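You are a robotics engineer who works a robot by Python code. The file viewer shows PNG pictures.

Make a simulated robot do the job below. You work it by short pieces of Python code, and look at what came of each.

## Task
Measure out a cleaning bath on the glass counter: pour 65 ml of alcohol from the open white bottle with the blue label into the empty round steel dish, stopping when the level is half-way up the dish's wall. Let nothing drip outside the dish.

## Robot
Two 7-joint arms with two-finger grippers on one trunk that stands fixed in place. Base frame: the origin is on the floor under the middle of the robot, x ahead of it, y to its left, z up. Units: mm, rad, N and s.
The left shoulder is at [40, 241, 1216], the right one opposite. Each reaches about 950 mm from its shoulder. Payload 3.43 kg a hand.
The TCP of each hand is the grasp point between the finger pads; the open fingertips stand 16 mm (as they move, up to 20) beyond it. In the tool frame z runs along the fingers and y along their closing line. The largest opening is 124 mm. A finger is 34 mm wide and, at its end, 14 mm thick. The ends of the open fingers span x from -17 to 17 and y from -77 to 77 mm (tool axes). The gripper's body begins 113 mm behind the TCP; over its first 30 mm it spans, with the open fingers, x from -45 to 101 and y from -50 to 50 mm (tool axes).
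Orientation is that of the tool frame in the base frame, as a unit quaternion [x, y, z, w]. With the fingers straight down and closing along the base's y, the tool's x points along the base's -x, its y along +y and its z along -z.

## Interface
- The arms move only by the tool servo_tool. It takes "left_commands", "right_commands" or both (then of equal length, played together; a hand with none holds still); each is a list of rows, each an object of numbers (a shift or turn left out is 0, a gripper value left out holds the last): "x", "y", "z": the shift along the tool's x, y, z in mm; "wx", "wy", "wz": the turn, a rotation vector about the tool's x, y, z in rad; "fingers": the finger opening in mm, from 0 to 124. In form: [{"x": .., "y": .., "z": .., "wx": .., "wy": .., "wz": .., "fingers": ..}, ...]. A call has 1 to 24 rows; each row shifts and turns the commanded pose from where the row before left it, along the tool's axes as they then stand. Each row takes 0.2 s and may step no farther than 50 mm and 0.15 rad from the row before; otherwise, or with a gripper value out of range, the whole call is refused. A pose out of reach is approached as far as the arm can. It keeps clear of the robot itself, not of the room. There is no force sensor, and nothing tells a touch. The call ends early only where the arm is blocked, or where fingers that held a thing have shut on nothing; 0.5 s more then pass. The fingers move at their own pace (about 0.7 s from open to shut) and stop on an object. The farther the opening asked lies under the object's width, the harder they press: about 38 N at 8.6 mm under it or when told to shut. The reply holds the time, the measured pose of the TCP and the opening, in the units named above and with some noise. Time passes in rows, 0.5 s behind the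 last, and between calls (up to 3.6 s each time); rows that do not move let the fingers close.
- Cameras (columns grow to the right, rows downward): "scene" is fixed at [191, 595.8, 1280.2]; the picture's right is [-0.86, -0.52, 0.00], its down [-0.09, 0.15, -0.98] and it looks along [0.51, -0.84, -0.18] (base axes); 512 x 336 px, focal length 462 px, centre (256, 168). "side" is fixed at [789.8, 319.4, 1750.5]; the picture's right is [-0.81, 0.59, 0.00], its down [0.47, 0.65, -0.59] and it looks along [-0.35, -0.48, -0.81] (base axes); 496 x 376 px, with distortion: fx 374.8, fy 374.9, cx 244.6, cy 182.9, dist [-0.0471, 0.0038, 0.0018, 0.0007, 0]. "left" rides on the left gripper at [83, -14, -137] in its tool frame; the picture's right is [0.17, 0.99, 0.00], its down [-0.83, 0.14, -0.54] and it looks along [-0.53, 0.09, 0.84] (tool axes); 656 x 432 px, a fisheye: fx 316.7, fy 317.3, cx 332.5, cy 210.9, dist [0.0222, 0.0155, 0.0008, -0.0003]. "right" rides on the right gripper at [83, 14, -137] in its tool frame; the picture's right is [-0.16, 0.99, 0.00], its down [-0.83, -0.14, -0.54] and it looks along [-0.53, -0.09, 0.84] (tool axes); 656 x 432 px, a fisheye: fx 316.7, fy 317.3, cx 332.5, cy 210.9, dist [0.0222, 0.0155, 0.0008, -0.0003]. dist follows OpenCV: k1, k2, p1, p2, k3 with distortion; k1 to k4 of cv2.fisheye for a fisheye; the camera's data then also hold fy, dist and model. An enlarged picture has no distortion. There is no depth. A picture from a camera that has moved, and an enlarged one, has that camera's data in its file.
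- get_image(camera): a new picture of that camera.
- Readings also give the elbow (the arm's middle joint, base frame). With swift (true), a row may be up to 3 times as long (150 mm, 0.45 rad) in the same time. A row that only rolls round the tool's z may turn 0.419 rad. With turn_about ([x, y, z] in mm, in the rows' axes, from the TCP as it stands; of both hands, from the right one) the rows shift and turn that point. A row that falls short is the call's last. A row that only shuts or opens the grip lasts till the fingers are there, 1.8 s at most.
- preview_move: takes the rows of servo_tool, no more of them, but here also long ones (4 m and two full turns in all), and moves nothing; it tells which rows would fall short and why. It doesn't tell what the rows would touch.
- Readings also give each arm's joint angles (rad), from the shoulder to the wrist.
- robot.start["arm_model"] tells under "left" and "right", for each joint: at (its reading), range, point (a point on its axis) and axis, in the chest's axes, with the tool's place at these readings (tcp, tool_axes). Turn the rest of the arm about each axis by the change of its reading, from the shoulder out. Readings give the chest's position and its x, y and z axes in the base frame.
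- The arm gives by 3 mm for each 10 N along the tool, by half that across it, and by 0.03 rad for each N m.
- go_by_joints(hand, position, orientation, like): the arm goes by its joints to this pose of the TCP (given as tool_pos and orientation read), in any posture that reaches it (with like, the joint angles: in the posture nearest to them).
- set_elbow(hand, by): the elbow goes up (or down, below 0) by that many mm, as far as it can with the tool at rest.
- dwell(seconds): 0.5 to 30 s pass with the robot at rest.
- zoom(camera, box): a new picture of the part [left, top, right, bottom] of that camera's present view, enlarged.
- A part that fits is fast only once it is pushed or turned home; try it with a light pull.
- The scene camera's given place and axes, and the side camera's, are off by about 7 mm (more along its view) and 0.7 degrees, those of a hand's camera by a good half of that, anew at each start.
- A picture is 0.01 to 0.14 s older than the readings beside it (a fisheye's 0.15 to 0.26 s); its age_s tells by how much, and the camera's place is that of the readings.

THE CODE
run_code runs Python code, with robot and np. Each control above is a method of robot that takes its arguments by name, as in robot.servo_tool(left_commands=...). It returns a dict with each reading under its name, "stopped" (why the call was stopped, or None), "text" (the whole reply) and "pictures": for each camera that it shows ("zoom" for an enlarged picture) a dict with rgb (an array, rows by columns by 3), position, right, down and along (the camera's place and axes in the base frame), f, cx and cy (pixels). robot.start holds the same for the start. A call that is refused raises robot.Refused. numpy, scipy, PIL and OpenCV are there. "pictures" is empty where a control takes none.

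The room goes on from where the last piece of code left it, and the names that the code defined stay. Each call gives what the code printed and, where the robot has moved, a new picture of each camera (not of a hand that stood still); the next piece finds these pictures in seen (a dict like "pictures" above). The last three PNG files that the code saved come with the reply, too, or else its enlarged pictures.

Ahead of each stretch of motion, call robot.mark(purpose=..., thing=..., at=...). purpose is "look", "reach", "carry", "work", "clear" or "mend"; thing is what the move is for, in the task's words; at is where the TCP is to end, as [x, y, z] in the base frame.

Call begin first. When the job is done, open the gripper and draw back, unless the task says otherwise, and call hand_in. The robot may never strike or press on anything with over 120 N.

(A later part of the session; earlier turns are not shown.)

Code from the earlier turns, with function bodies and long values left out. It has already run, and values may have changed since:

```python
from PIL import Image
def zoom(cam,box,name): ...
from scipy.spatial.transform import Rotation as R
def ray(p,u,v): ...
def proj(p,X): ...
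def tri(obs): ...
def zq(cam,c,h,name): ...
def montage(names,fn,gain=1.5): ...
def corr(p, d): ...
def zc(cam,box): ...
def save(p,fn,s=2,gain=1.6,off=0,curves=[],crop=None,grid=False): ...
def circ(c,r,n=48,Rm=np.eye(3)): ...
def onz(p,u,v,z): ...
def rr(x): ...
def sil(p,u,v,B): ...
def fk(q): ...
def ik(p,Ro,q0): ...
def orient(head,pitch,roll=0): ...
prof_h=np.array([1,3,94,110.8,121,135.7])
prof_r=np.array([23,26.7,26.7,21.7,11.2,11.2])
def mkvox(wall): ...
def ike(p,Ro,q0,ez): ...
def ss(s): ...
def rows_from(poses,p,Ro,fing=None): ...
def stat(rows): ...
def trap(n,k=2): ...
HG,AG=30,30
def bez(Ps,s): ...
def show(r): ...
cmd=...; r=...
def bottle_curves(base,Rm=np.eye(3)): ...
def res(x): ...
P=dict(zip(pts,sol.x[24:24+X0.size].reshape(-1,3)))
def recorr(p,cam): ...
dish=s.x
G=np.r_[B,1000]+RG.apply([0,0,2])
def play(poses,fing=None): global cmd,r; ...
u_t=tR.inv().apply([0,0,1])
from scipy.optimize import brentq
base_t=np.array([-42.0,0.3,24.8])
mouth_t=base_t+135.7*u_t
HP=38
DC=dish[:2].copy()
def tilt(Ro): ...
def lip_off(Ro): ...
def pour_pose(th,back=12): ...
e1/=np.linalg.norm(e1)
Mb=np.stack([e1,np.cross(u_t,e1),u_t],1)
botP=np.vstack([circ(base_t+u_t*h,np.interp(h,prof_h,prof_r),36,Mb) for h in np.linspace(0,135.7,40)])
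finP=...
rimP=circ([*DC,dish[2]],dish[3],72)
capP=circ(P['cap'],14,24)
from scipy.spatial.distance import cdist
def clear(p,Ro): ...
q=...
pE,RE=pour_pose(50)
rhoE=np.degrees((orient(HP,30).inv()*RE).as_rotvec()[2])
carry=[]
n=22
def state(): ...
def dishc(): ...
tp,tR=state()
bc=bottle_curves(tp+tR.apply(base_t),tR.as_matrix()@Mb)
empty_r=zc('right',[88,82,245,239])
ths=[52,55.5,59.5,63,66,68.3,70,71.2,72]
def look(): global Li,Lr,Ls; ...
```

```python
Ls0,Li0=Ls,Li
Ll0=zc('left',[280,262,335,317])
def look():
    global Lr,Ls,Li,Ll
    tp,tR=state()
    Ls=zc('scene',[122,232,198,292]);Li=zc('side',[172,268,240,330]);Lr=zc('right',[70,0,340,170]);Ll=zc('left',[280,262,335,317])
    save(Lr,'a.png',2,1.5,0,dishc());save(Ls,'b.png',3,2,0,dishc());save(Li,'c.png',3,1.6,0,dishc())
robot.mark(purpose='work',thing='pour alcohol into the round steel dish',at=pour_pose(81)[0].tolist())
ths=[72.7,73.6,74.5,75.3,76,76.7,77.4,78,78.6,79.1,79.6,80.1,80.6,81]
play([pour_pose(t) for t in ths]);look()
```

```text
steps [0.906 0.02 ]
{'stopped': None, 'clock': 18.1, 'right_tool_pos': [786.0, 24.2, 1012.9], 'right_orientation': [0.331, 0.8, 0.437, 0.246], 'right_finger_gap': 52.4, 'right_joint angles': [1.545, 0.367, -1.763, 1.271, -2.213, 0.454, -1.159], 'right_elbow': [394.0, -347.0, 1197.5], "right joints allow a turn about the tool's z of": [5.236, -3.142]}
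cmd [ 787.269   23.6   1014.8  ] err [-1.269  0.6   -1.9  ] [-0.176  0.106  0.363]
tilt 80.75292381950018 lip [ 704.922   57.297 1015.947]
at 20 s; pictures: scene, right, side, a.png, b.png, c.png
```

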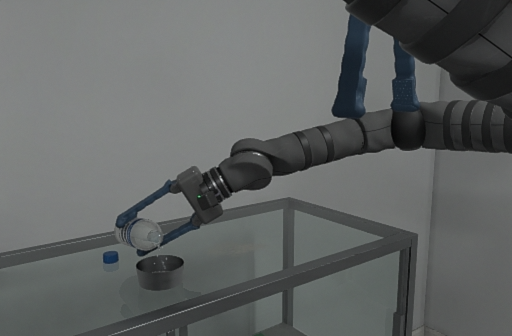

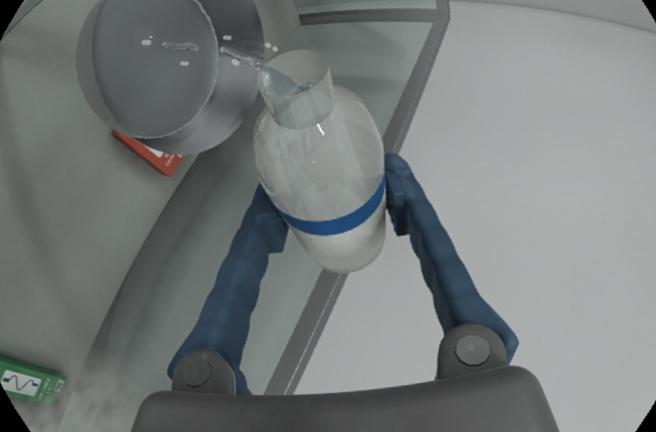

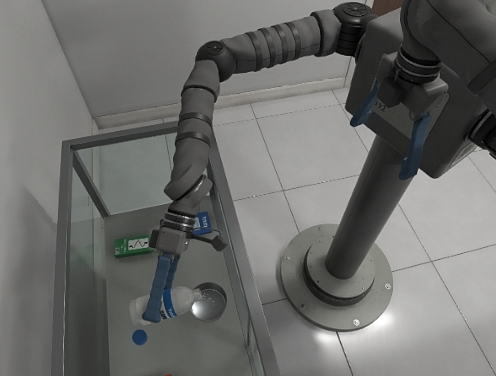

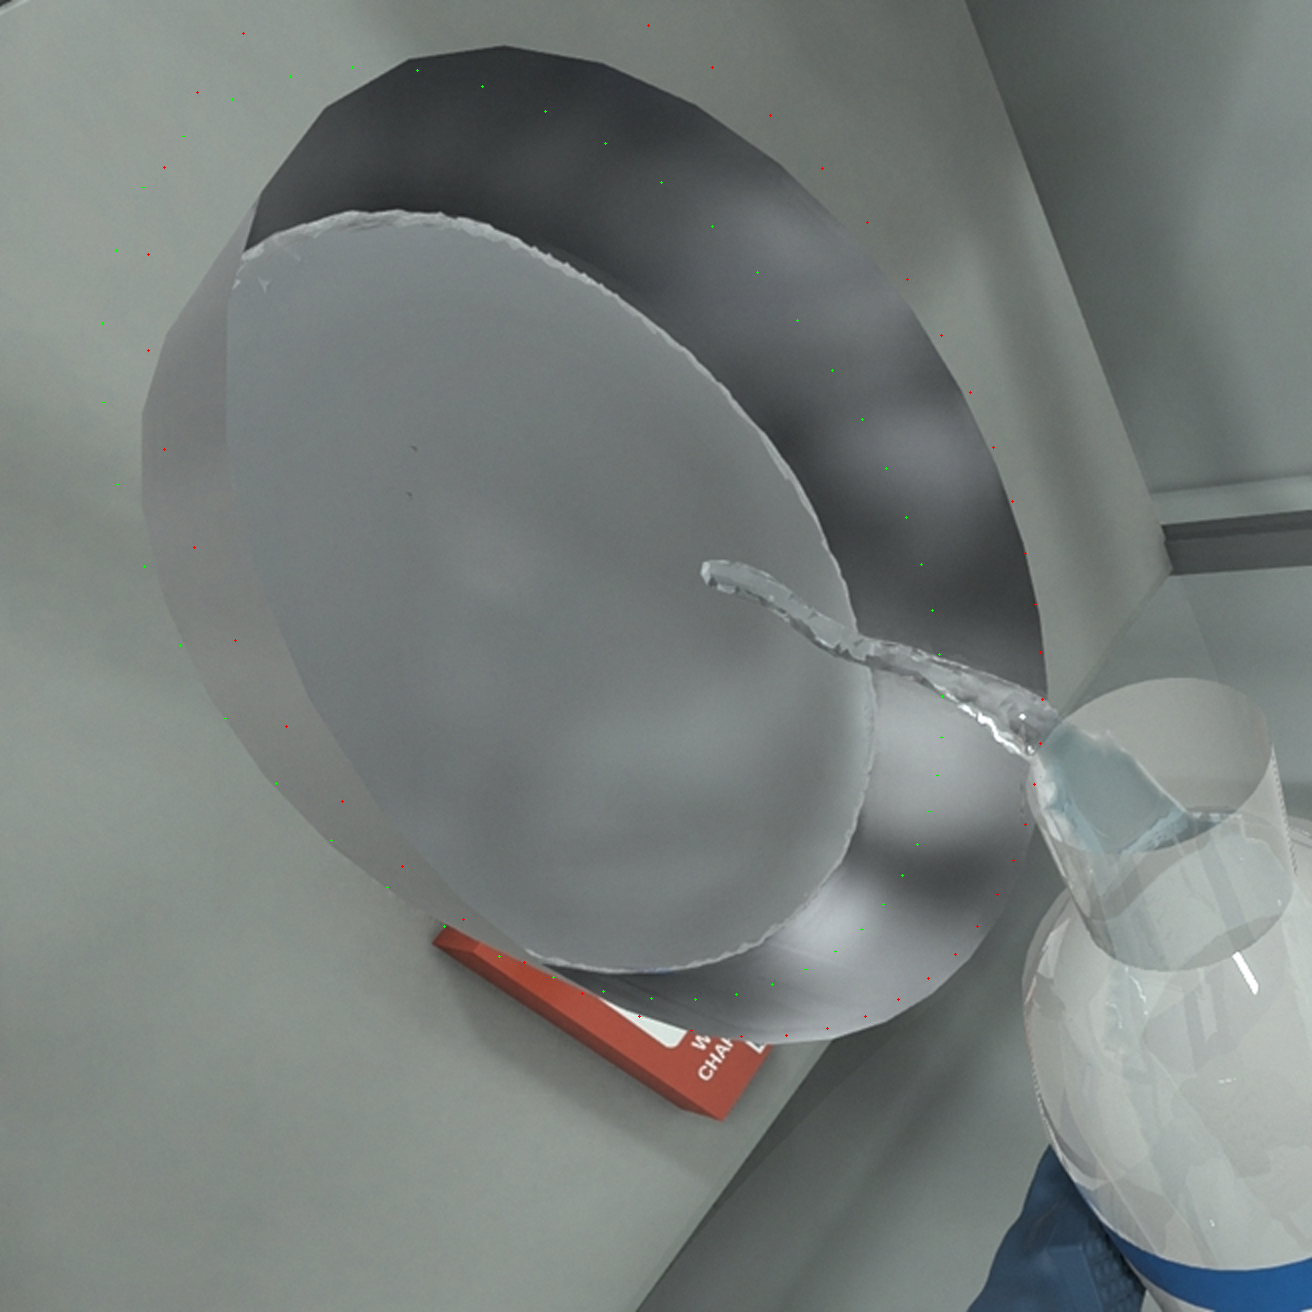

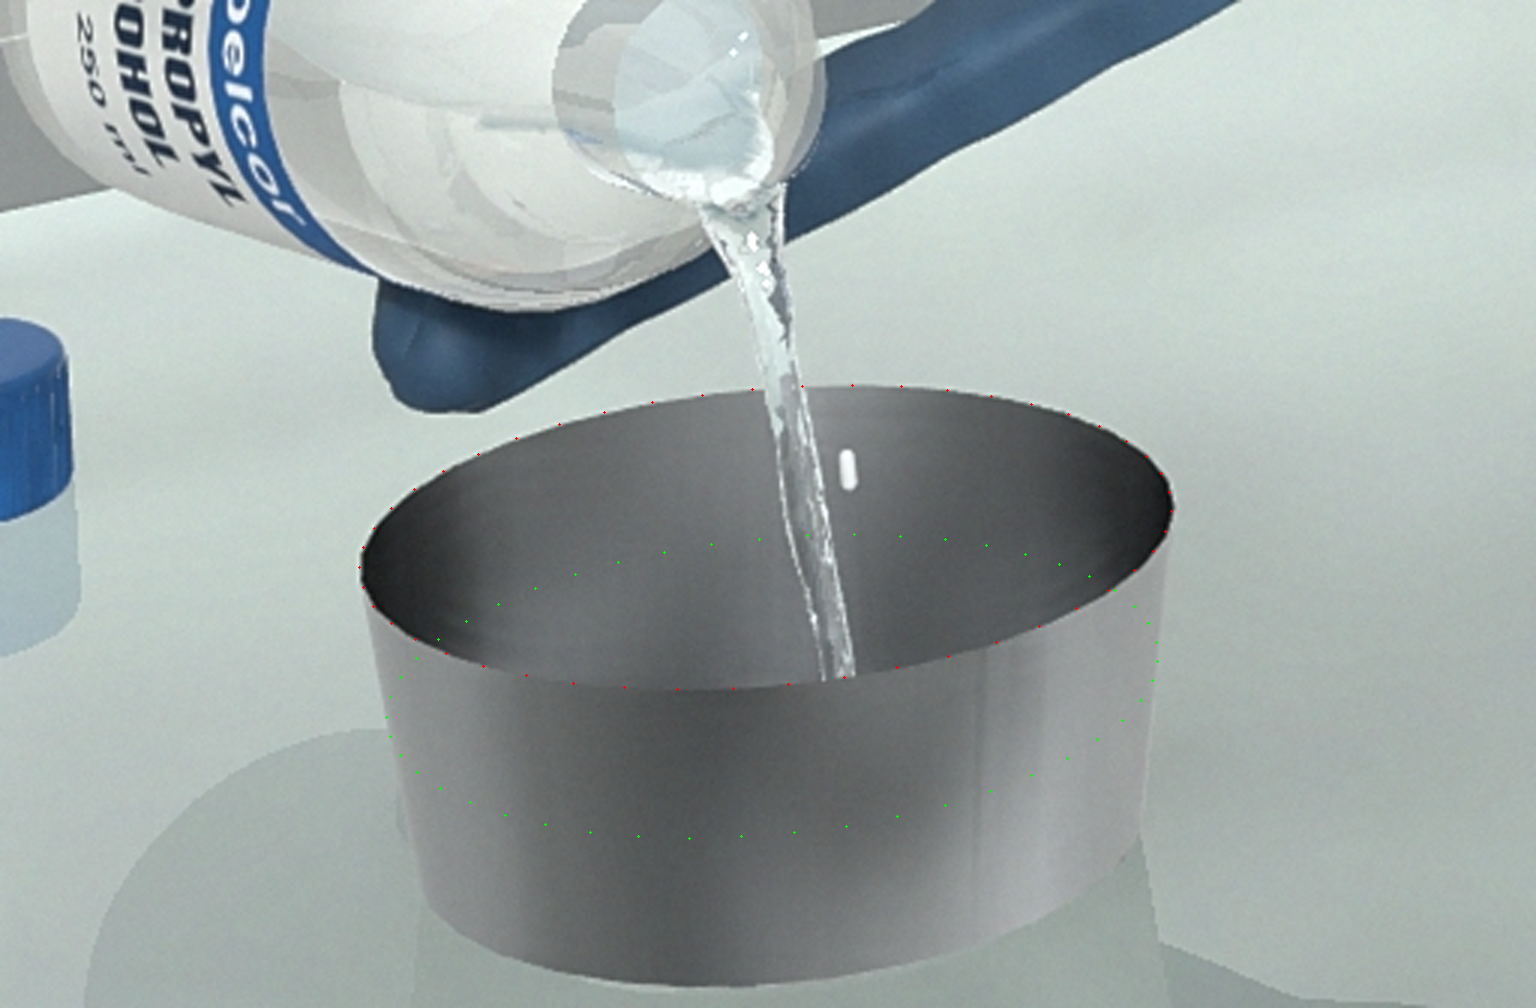

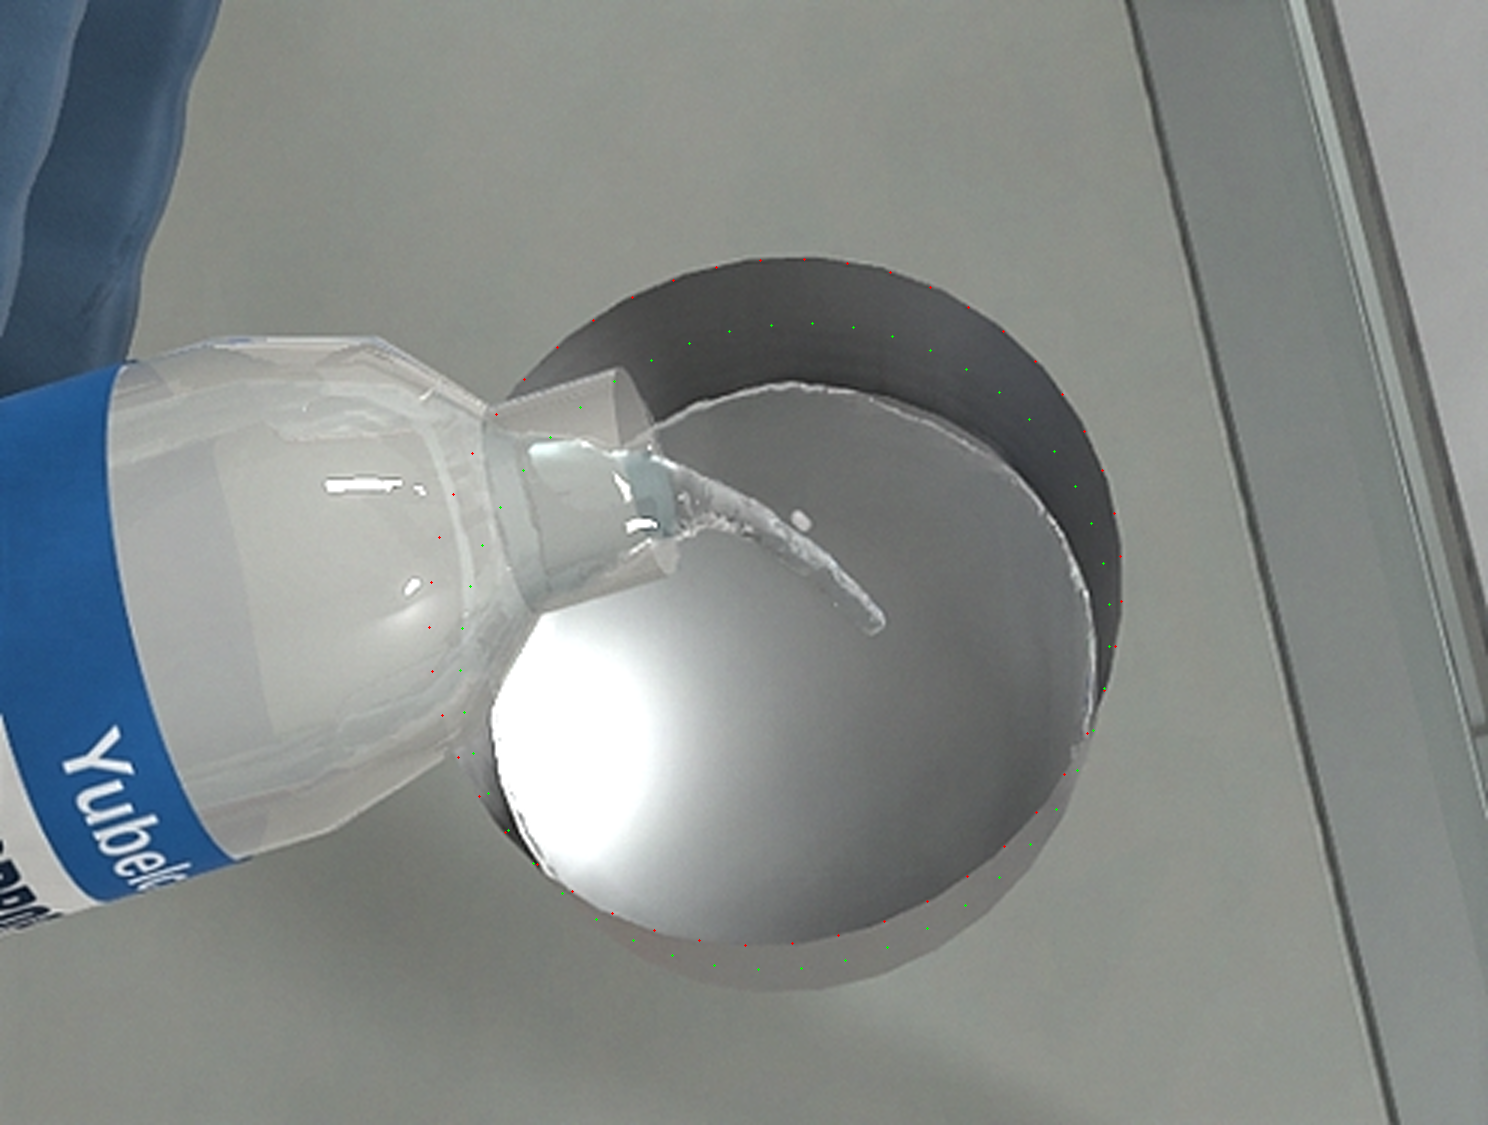

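```python
r=robot.dwell(seconds=1.0);show(r);look()
```

```text
{'stopped': None, 'clock': 25.1, 'right_tool_pos': [785.9, 24.2, 1012.9], 'right_orientation': [0.329, 0.8, 0.436, 0.246], 'right_finger_gap': 52.4, 'right_joint angles': [1.543, 0.367, -1.761, 1.271, -2.215, 0.452, -1.159], 'right_elbow': [394.0, -347.0, 1197.5]}
tilt 80.86602222485787 lip [ 704.738   57.106 1015.773]
at 27 s; pictures: scene, side, a.png, b.png, c.png
```

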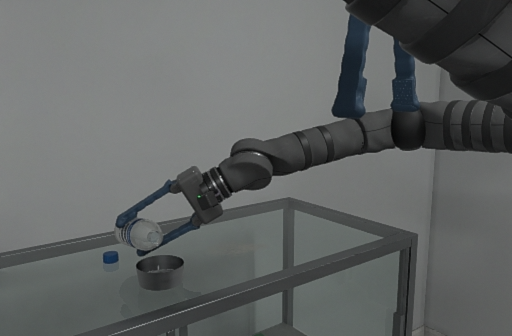

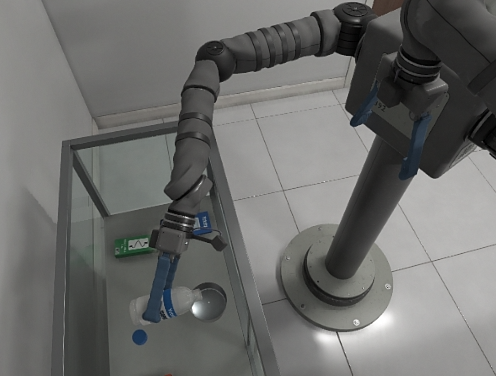

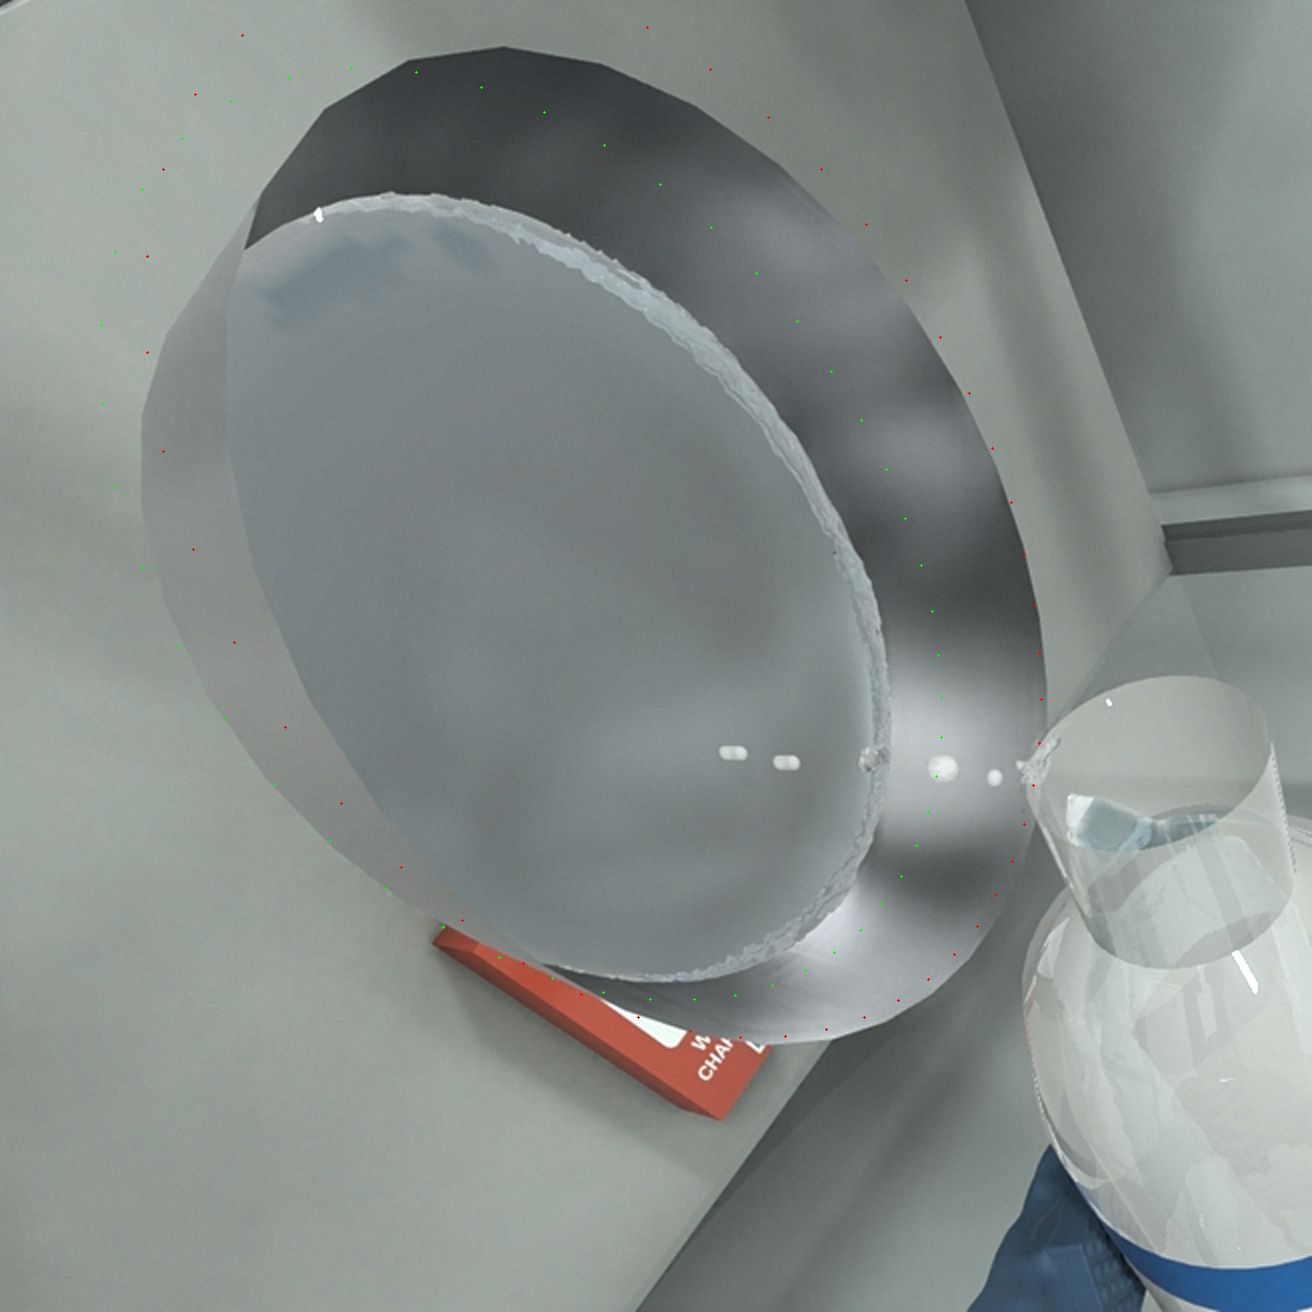

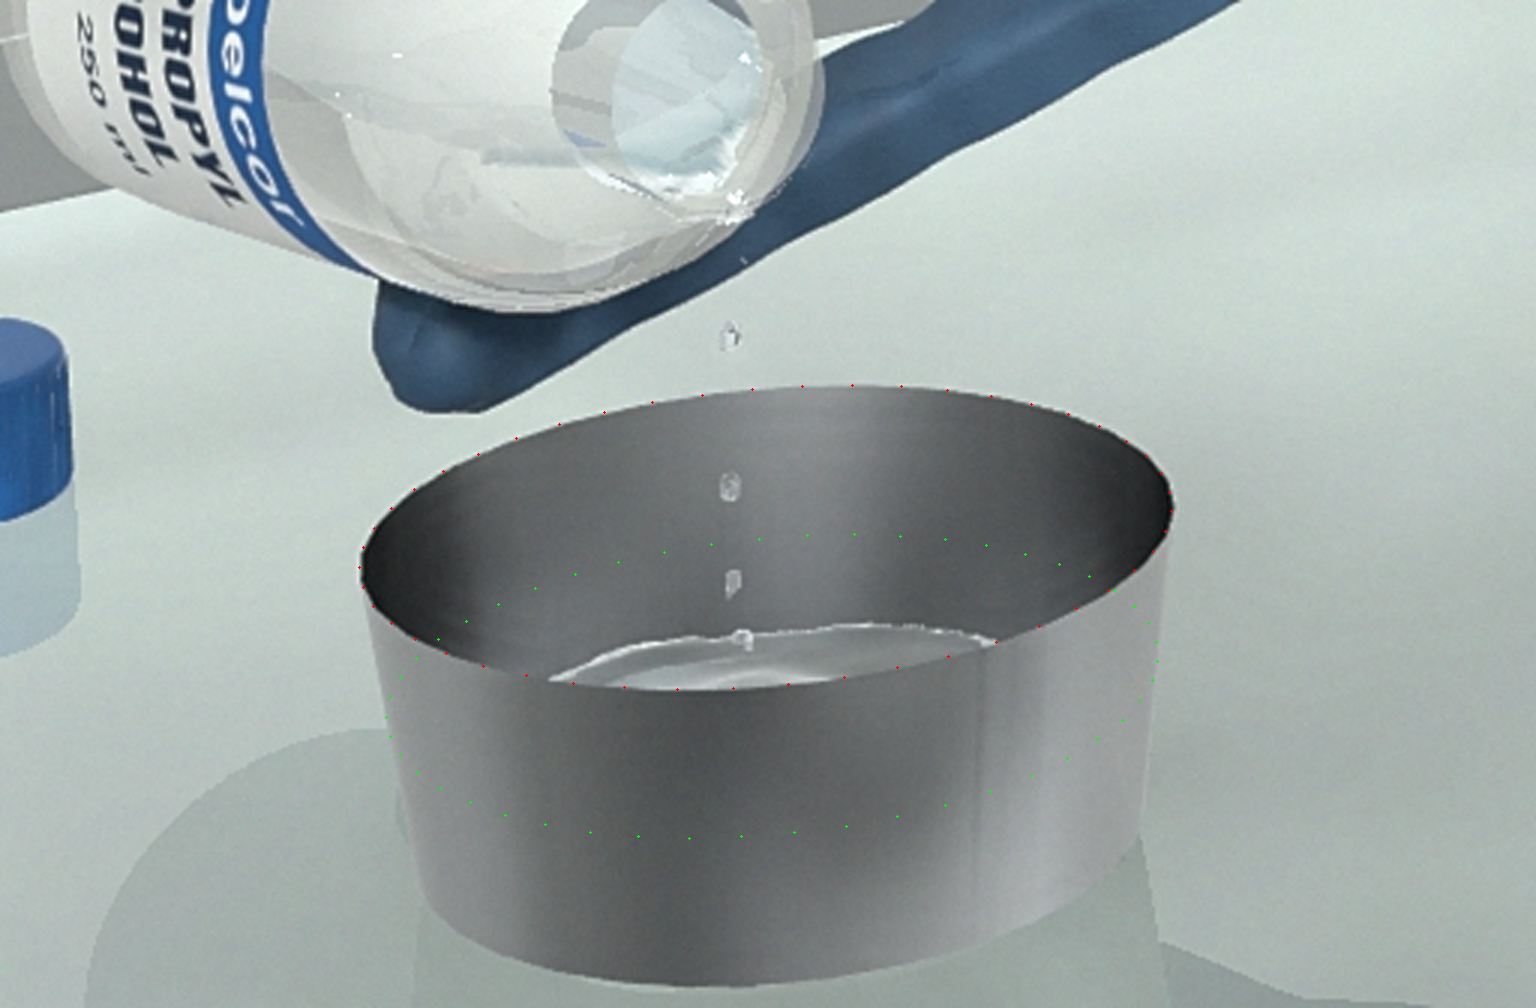

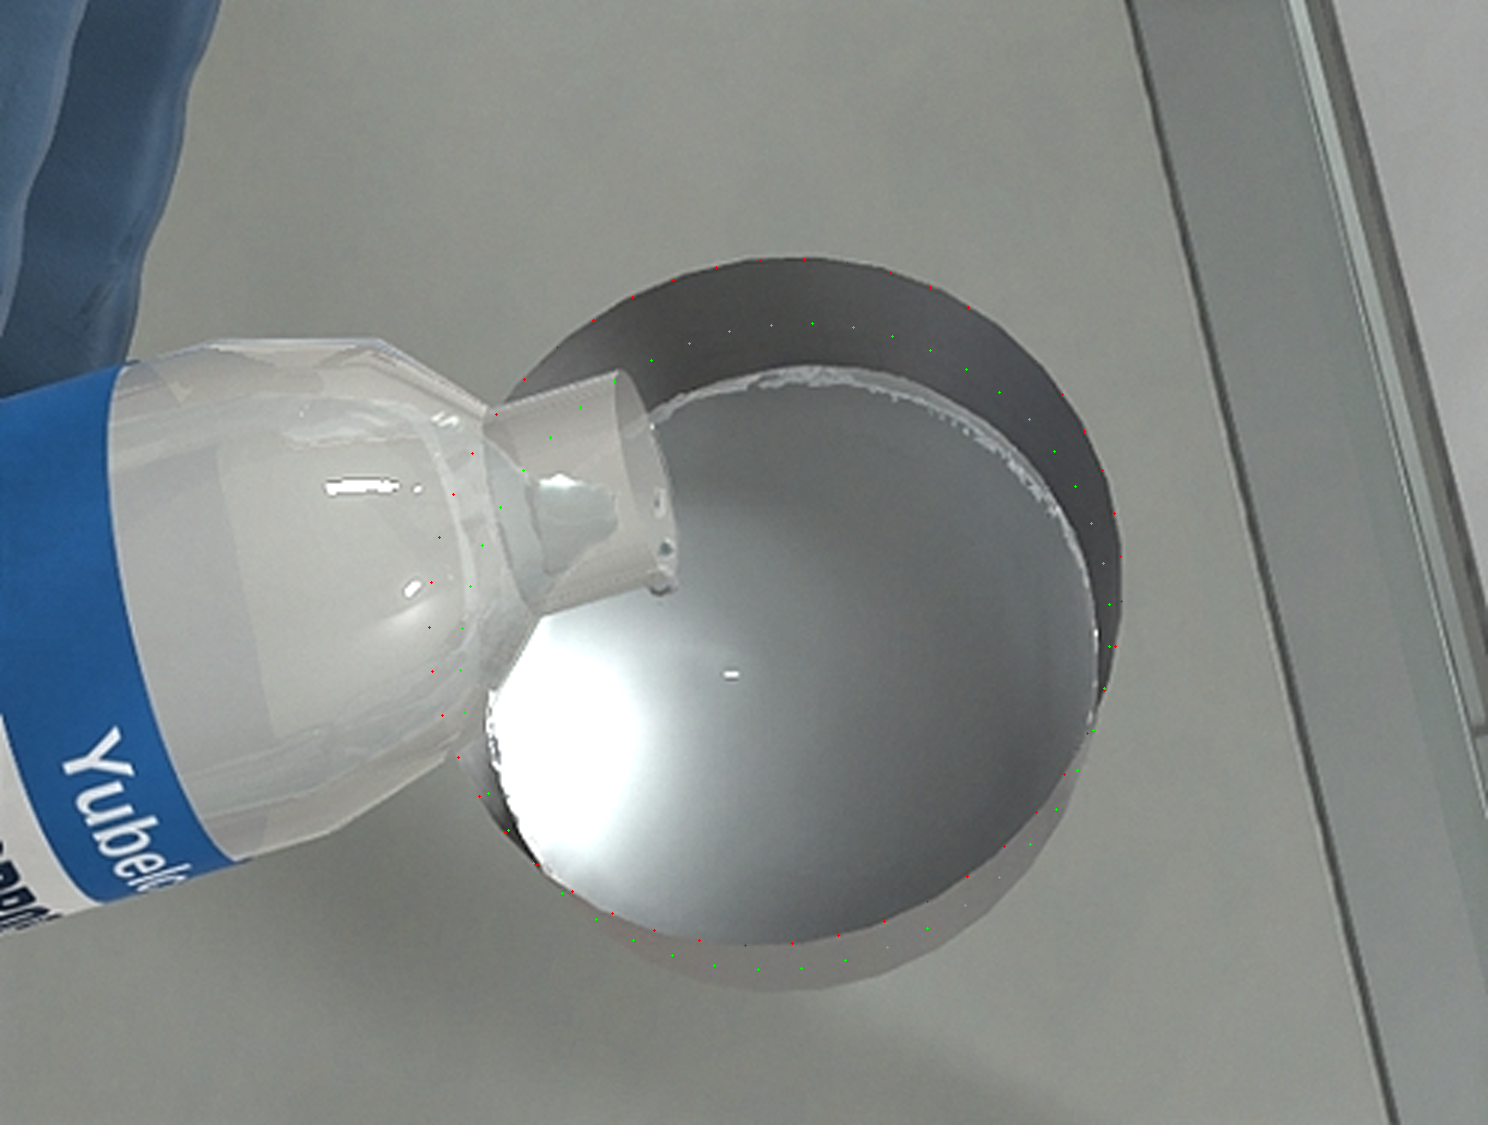

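```python
robot.mark(purpose='work',thing='pour alcohol into the round steel dish',at=pour_pose(85,13)[0].tolist())
ths=np.linspace(81,85,15)[1:]
play([pour_pose(t,12+(t-81)/4) for t in ths])
r=robot.dwell(seconds=4.0);look()
```

```text
steps [0.321 0.007]
{'stopped': None, 'clock': 30.5, 'right_tool_pos': [787.6, 29.4, 1013.6], 'right_orientation': [0.292, 0.815, 0.424, 0.265], 'right_finger_gap': 52.4, 'right_joint angles': [1.564, 0.351, -1.796, 1.257, -2.196, 0.431, -1.23], 'right_elbow': [396.2, -337.4, 1207.9], "right joints allow a turn about the tool's z of": [5.236, -2.967]}
cmd [ 789.679   27.169 1015.333] err [-2.079  2.231 -1.733] [-0.07   0.236  0.299]
tilt 84.79937721404124 lip [ 704.942   58.604 1010.448]
at 36 s; pictures: scene, right, side, a.png, b.png, c.png
```

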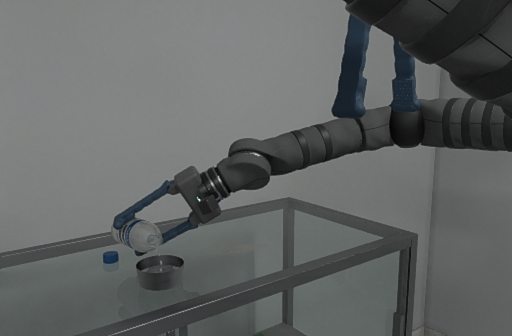

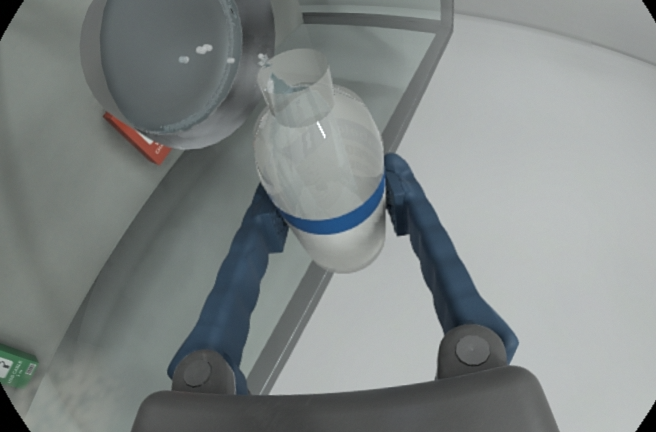

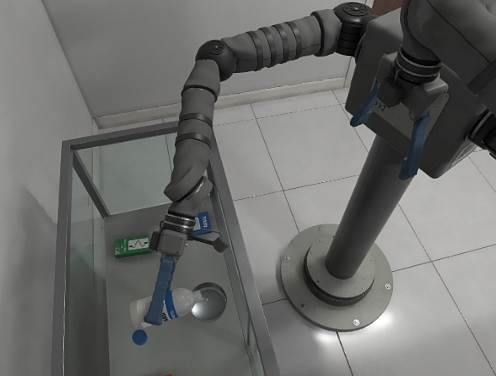

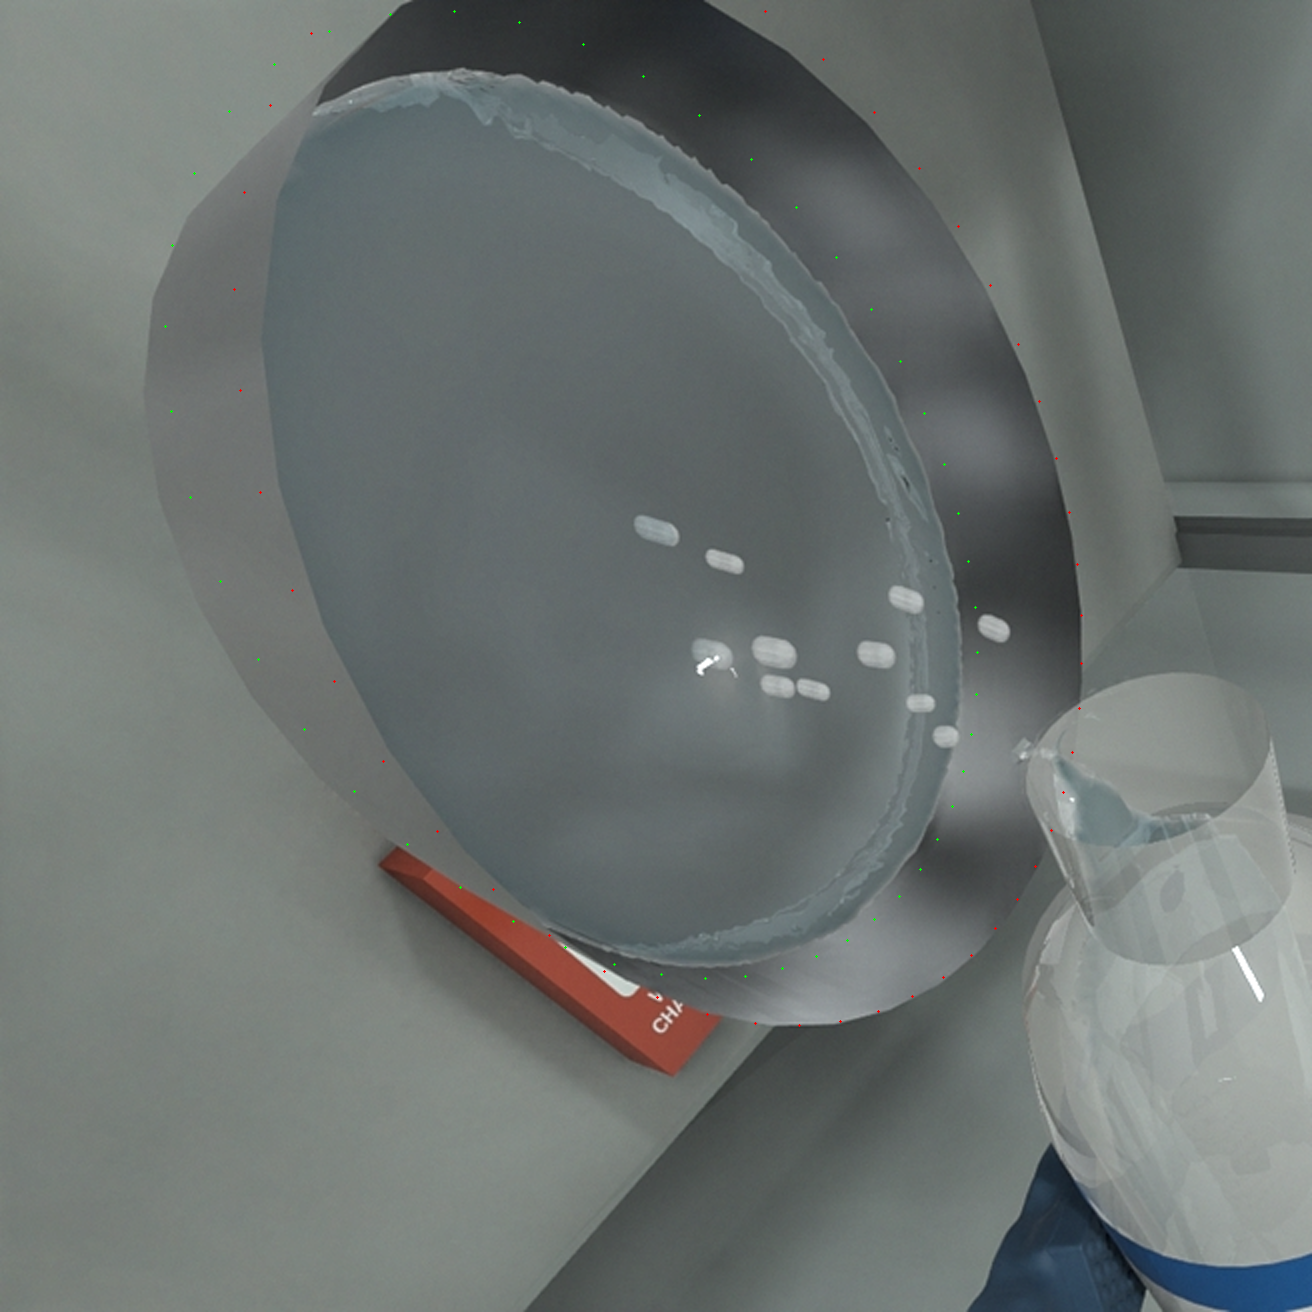

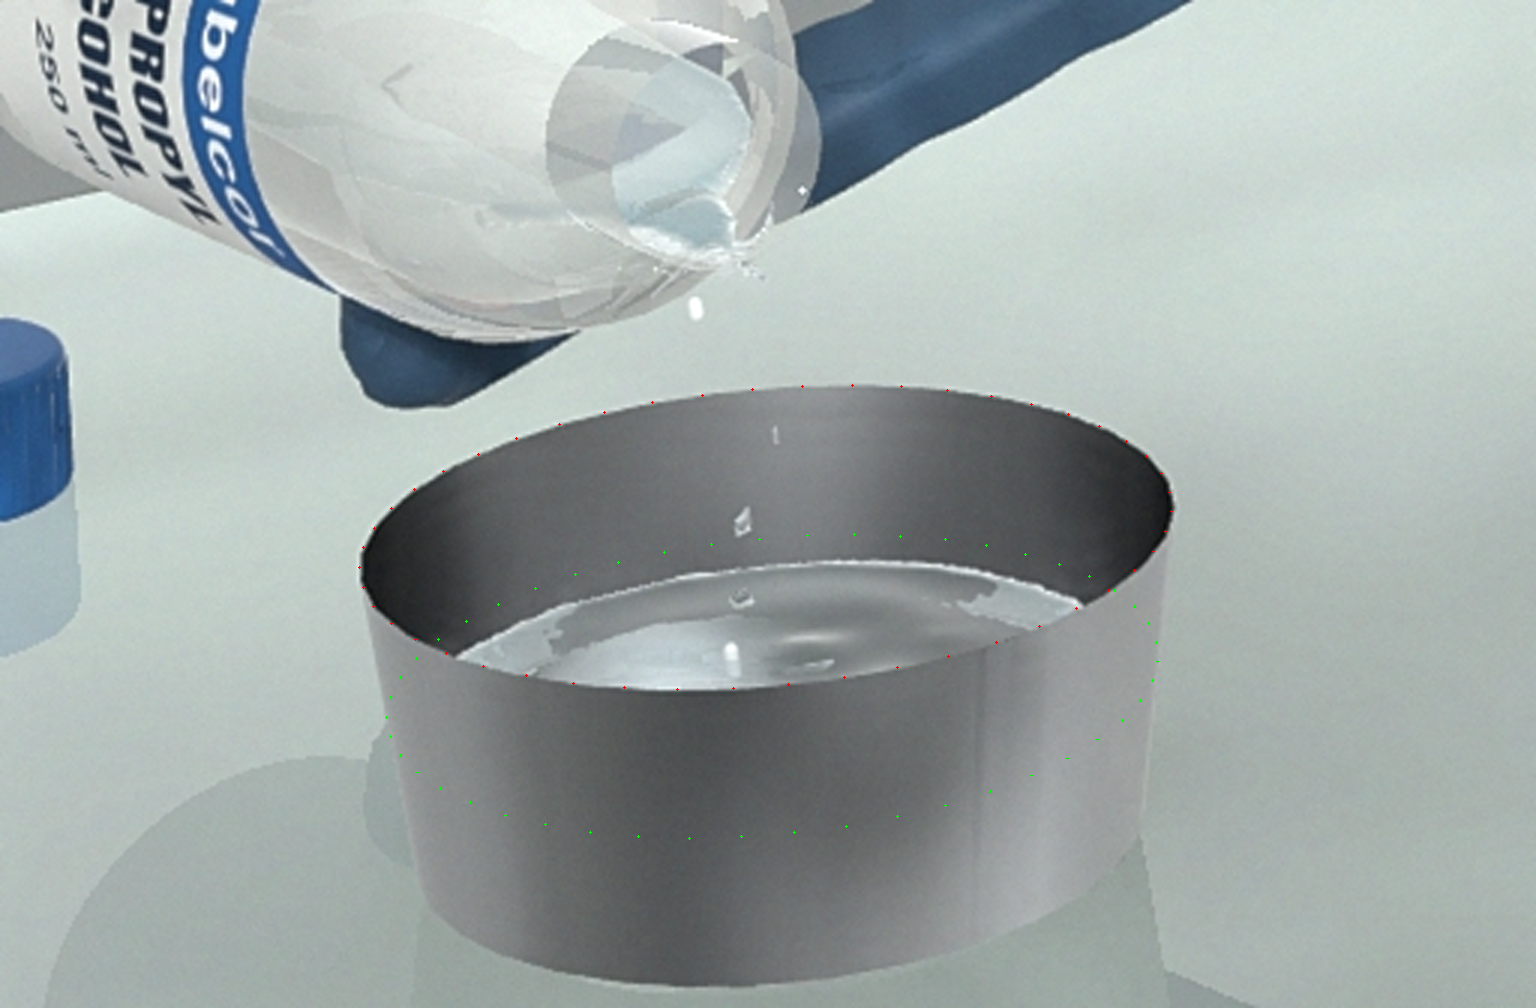

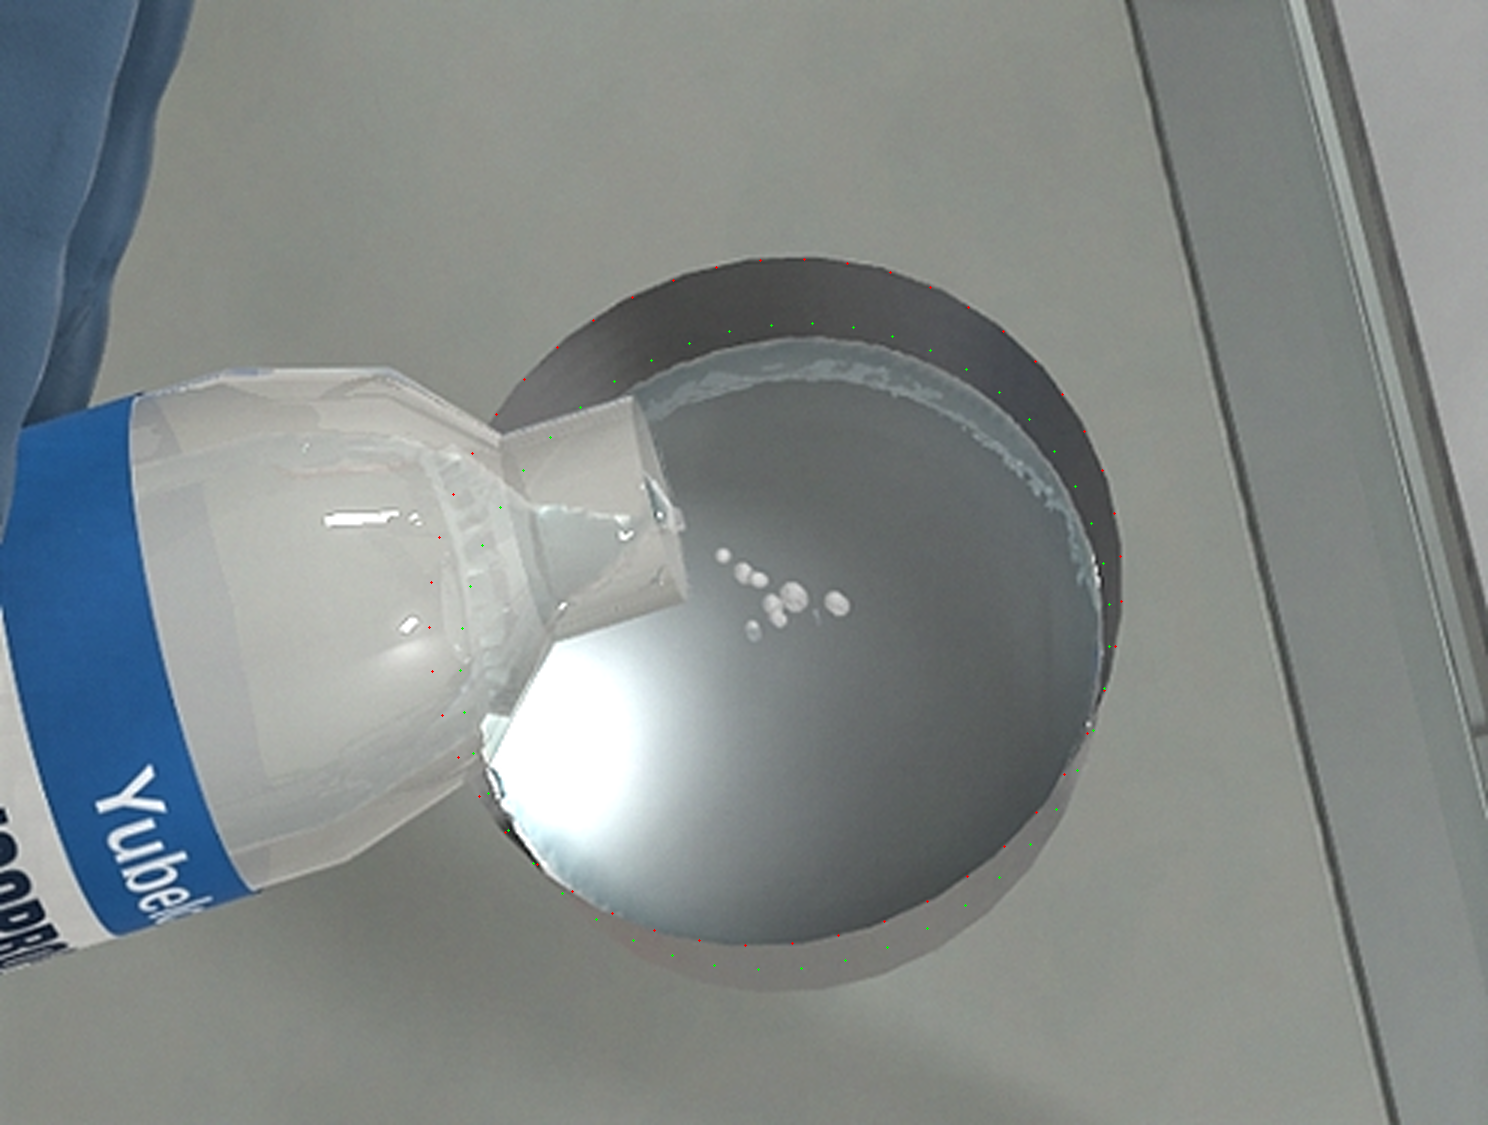

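```python
from scipy.ndimage import map_coordinates
def level(p,p0=Ls0):
    a0=np.arctan2(*(DC-p['position'][:2])[::-1]);hs=np.arange(24,4,-.05);H=dish[2]-dish[6];out=[]
    g=p['rgb'].astype(float).mean(2);g0=p0['rgb'].astype(float).mean(2)
    for a in a0+np.radians(np.linspace(-45,45,46)):
        ra=dish[7]+(dish[3]-dish[7])*hs/H
        uv=proj(p,np.stack([DC[0]+ra*np.cos(a),DC[1]+ra*np.sin(a),dish[6]+hs],1))-.5
        d=map_coordinates(g,uv.T[::-1],order=1)-map_coordinates(g0,uv.T[::-1],order=1);d-=np.median(d[:60])
        k=np.where(d>18)[0]
        if len(k):out.append(hs[k[0]])
    h=float(np.median(out));r2=dish[7]+(dish[3]-dish[7])*h/H
    return h,np.pi*h/3*(dish[7]**2+dish[7]*r2+r2**2)/1000
h0=level(Ls);print('last',h0)
assert 12<h0[0]<14
back_=[pour_pose(t,13) for t in (85,82.5,79,75.5,72.5,70)]
robot.mark(purpose='work',thing='pour alcohol into the round steel dish',at=pour_pose(86.3,13)[0].tolist())
play([pour_pose(t,13) for t in (85.35,85.7,86.0,86.3)])
for i in range(22):
    Ls=zc('scene',[122,232,198,292]);h,v=level(Ls);print(i,round(h,2),round(v,1))
    if h>=15.55:break
if h>=15.4:
    robot.mark(purpose='work',thing='stop the pour over the round steel dish',at=back_[-1][0].tolist())
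    play(back_)
look();print(level(Ls))
```

```text
last (13.049999999999844, np.float64(55.23031705874527))
steps [0.394 0.008]
{'stopped': None, 'clock': 38.0, 'right_tool_pos': [786.9, 28.5, 1014.2], 'right_orientation': [0.282, 0.819, 0.419, 0.273], 'right_finger_gap': 52.4, 'right_joint angles': [1.571, 0.347, -1.805, 1.258, -2.203, 0.433, -1.243], 'right_elbow': [396.2, -338.8, 1206.5], "right joints allow a turn about the tool's z of": [5.236, -2.967]}
cmd [ 790.065   28.572 1015.507] err [-3.165 -0.072 -1.307] [ 0.019 -0.072  0.476]
0 13.97 59.3
1 14.27 60.7
2 14.37 61.1
3 14.5 61.7
4 14.67 62.4
5 15.0 63.9
6 15.65 66.8
steps [3.547 0.081]
{'stopped': None, 'clock': 42.5, 'right_tool_pos': [780.2, 17.0, 1015.7], 'right_orientation': [0.426, 0.754, 0.462, 0.19], 'right_finger_gap': 52.4, 'right_joint angles': [1.494, 0.403, -1.669, 1.311, -2.25, 0.518, -0.984], 'right_elbow': [386.1, -354.8, 1186.1], "right joints allow a turn about the tool's z of": [4.887, -3.316]}
cmd [ 782.09    15.163 1016.308] err [-1.89   1.837 -0.608] [0.064 0.148 0.088]
tilt 69.84171221206495 lip [ 704.641   56.81  1035.291]
(13.774999999999855, np.float64(58.43417961772017))
at 43 s; pictures: scene, right, side, a.png, b.png, c.png
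```

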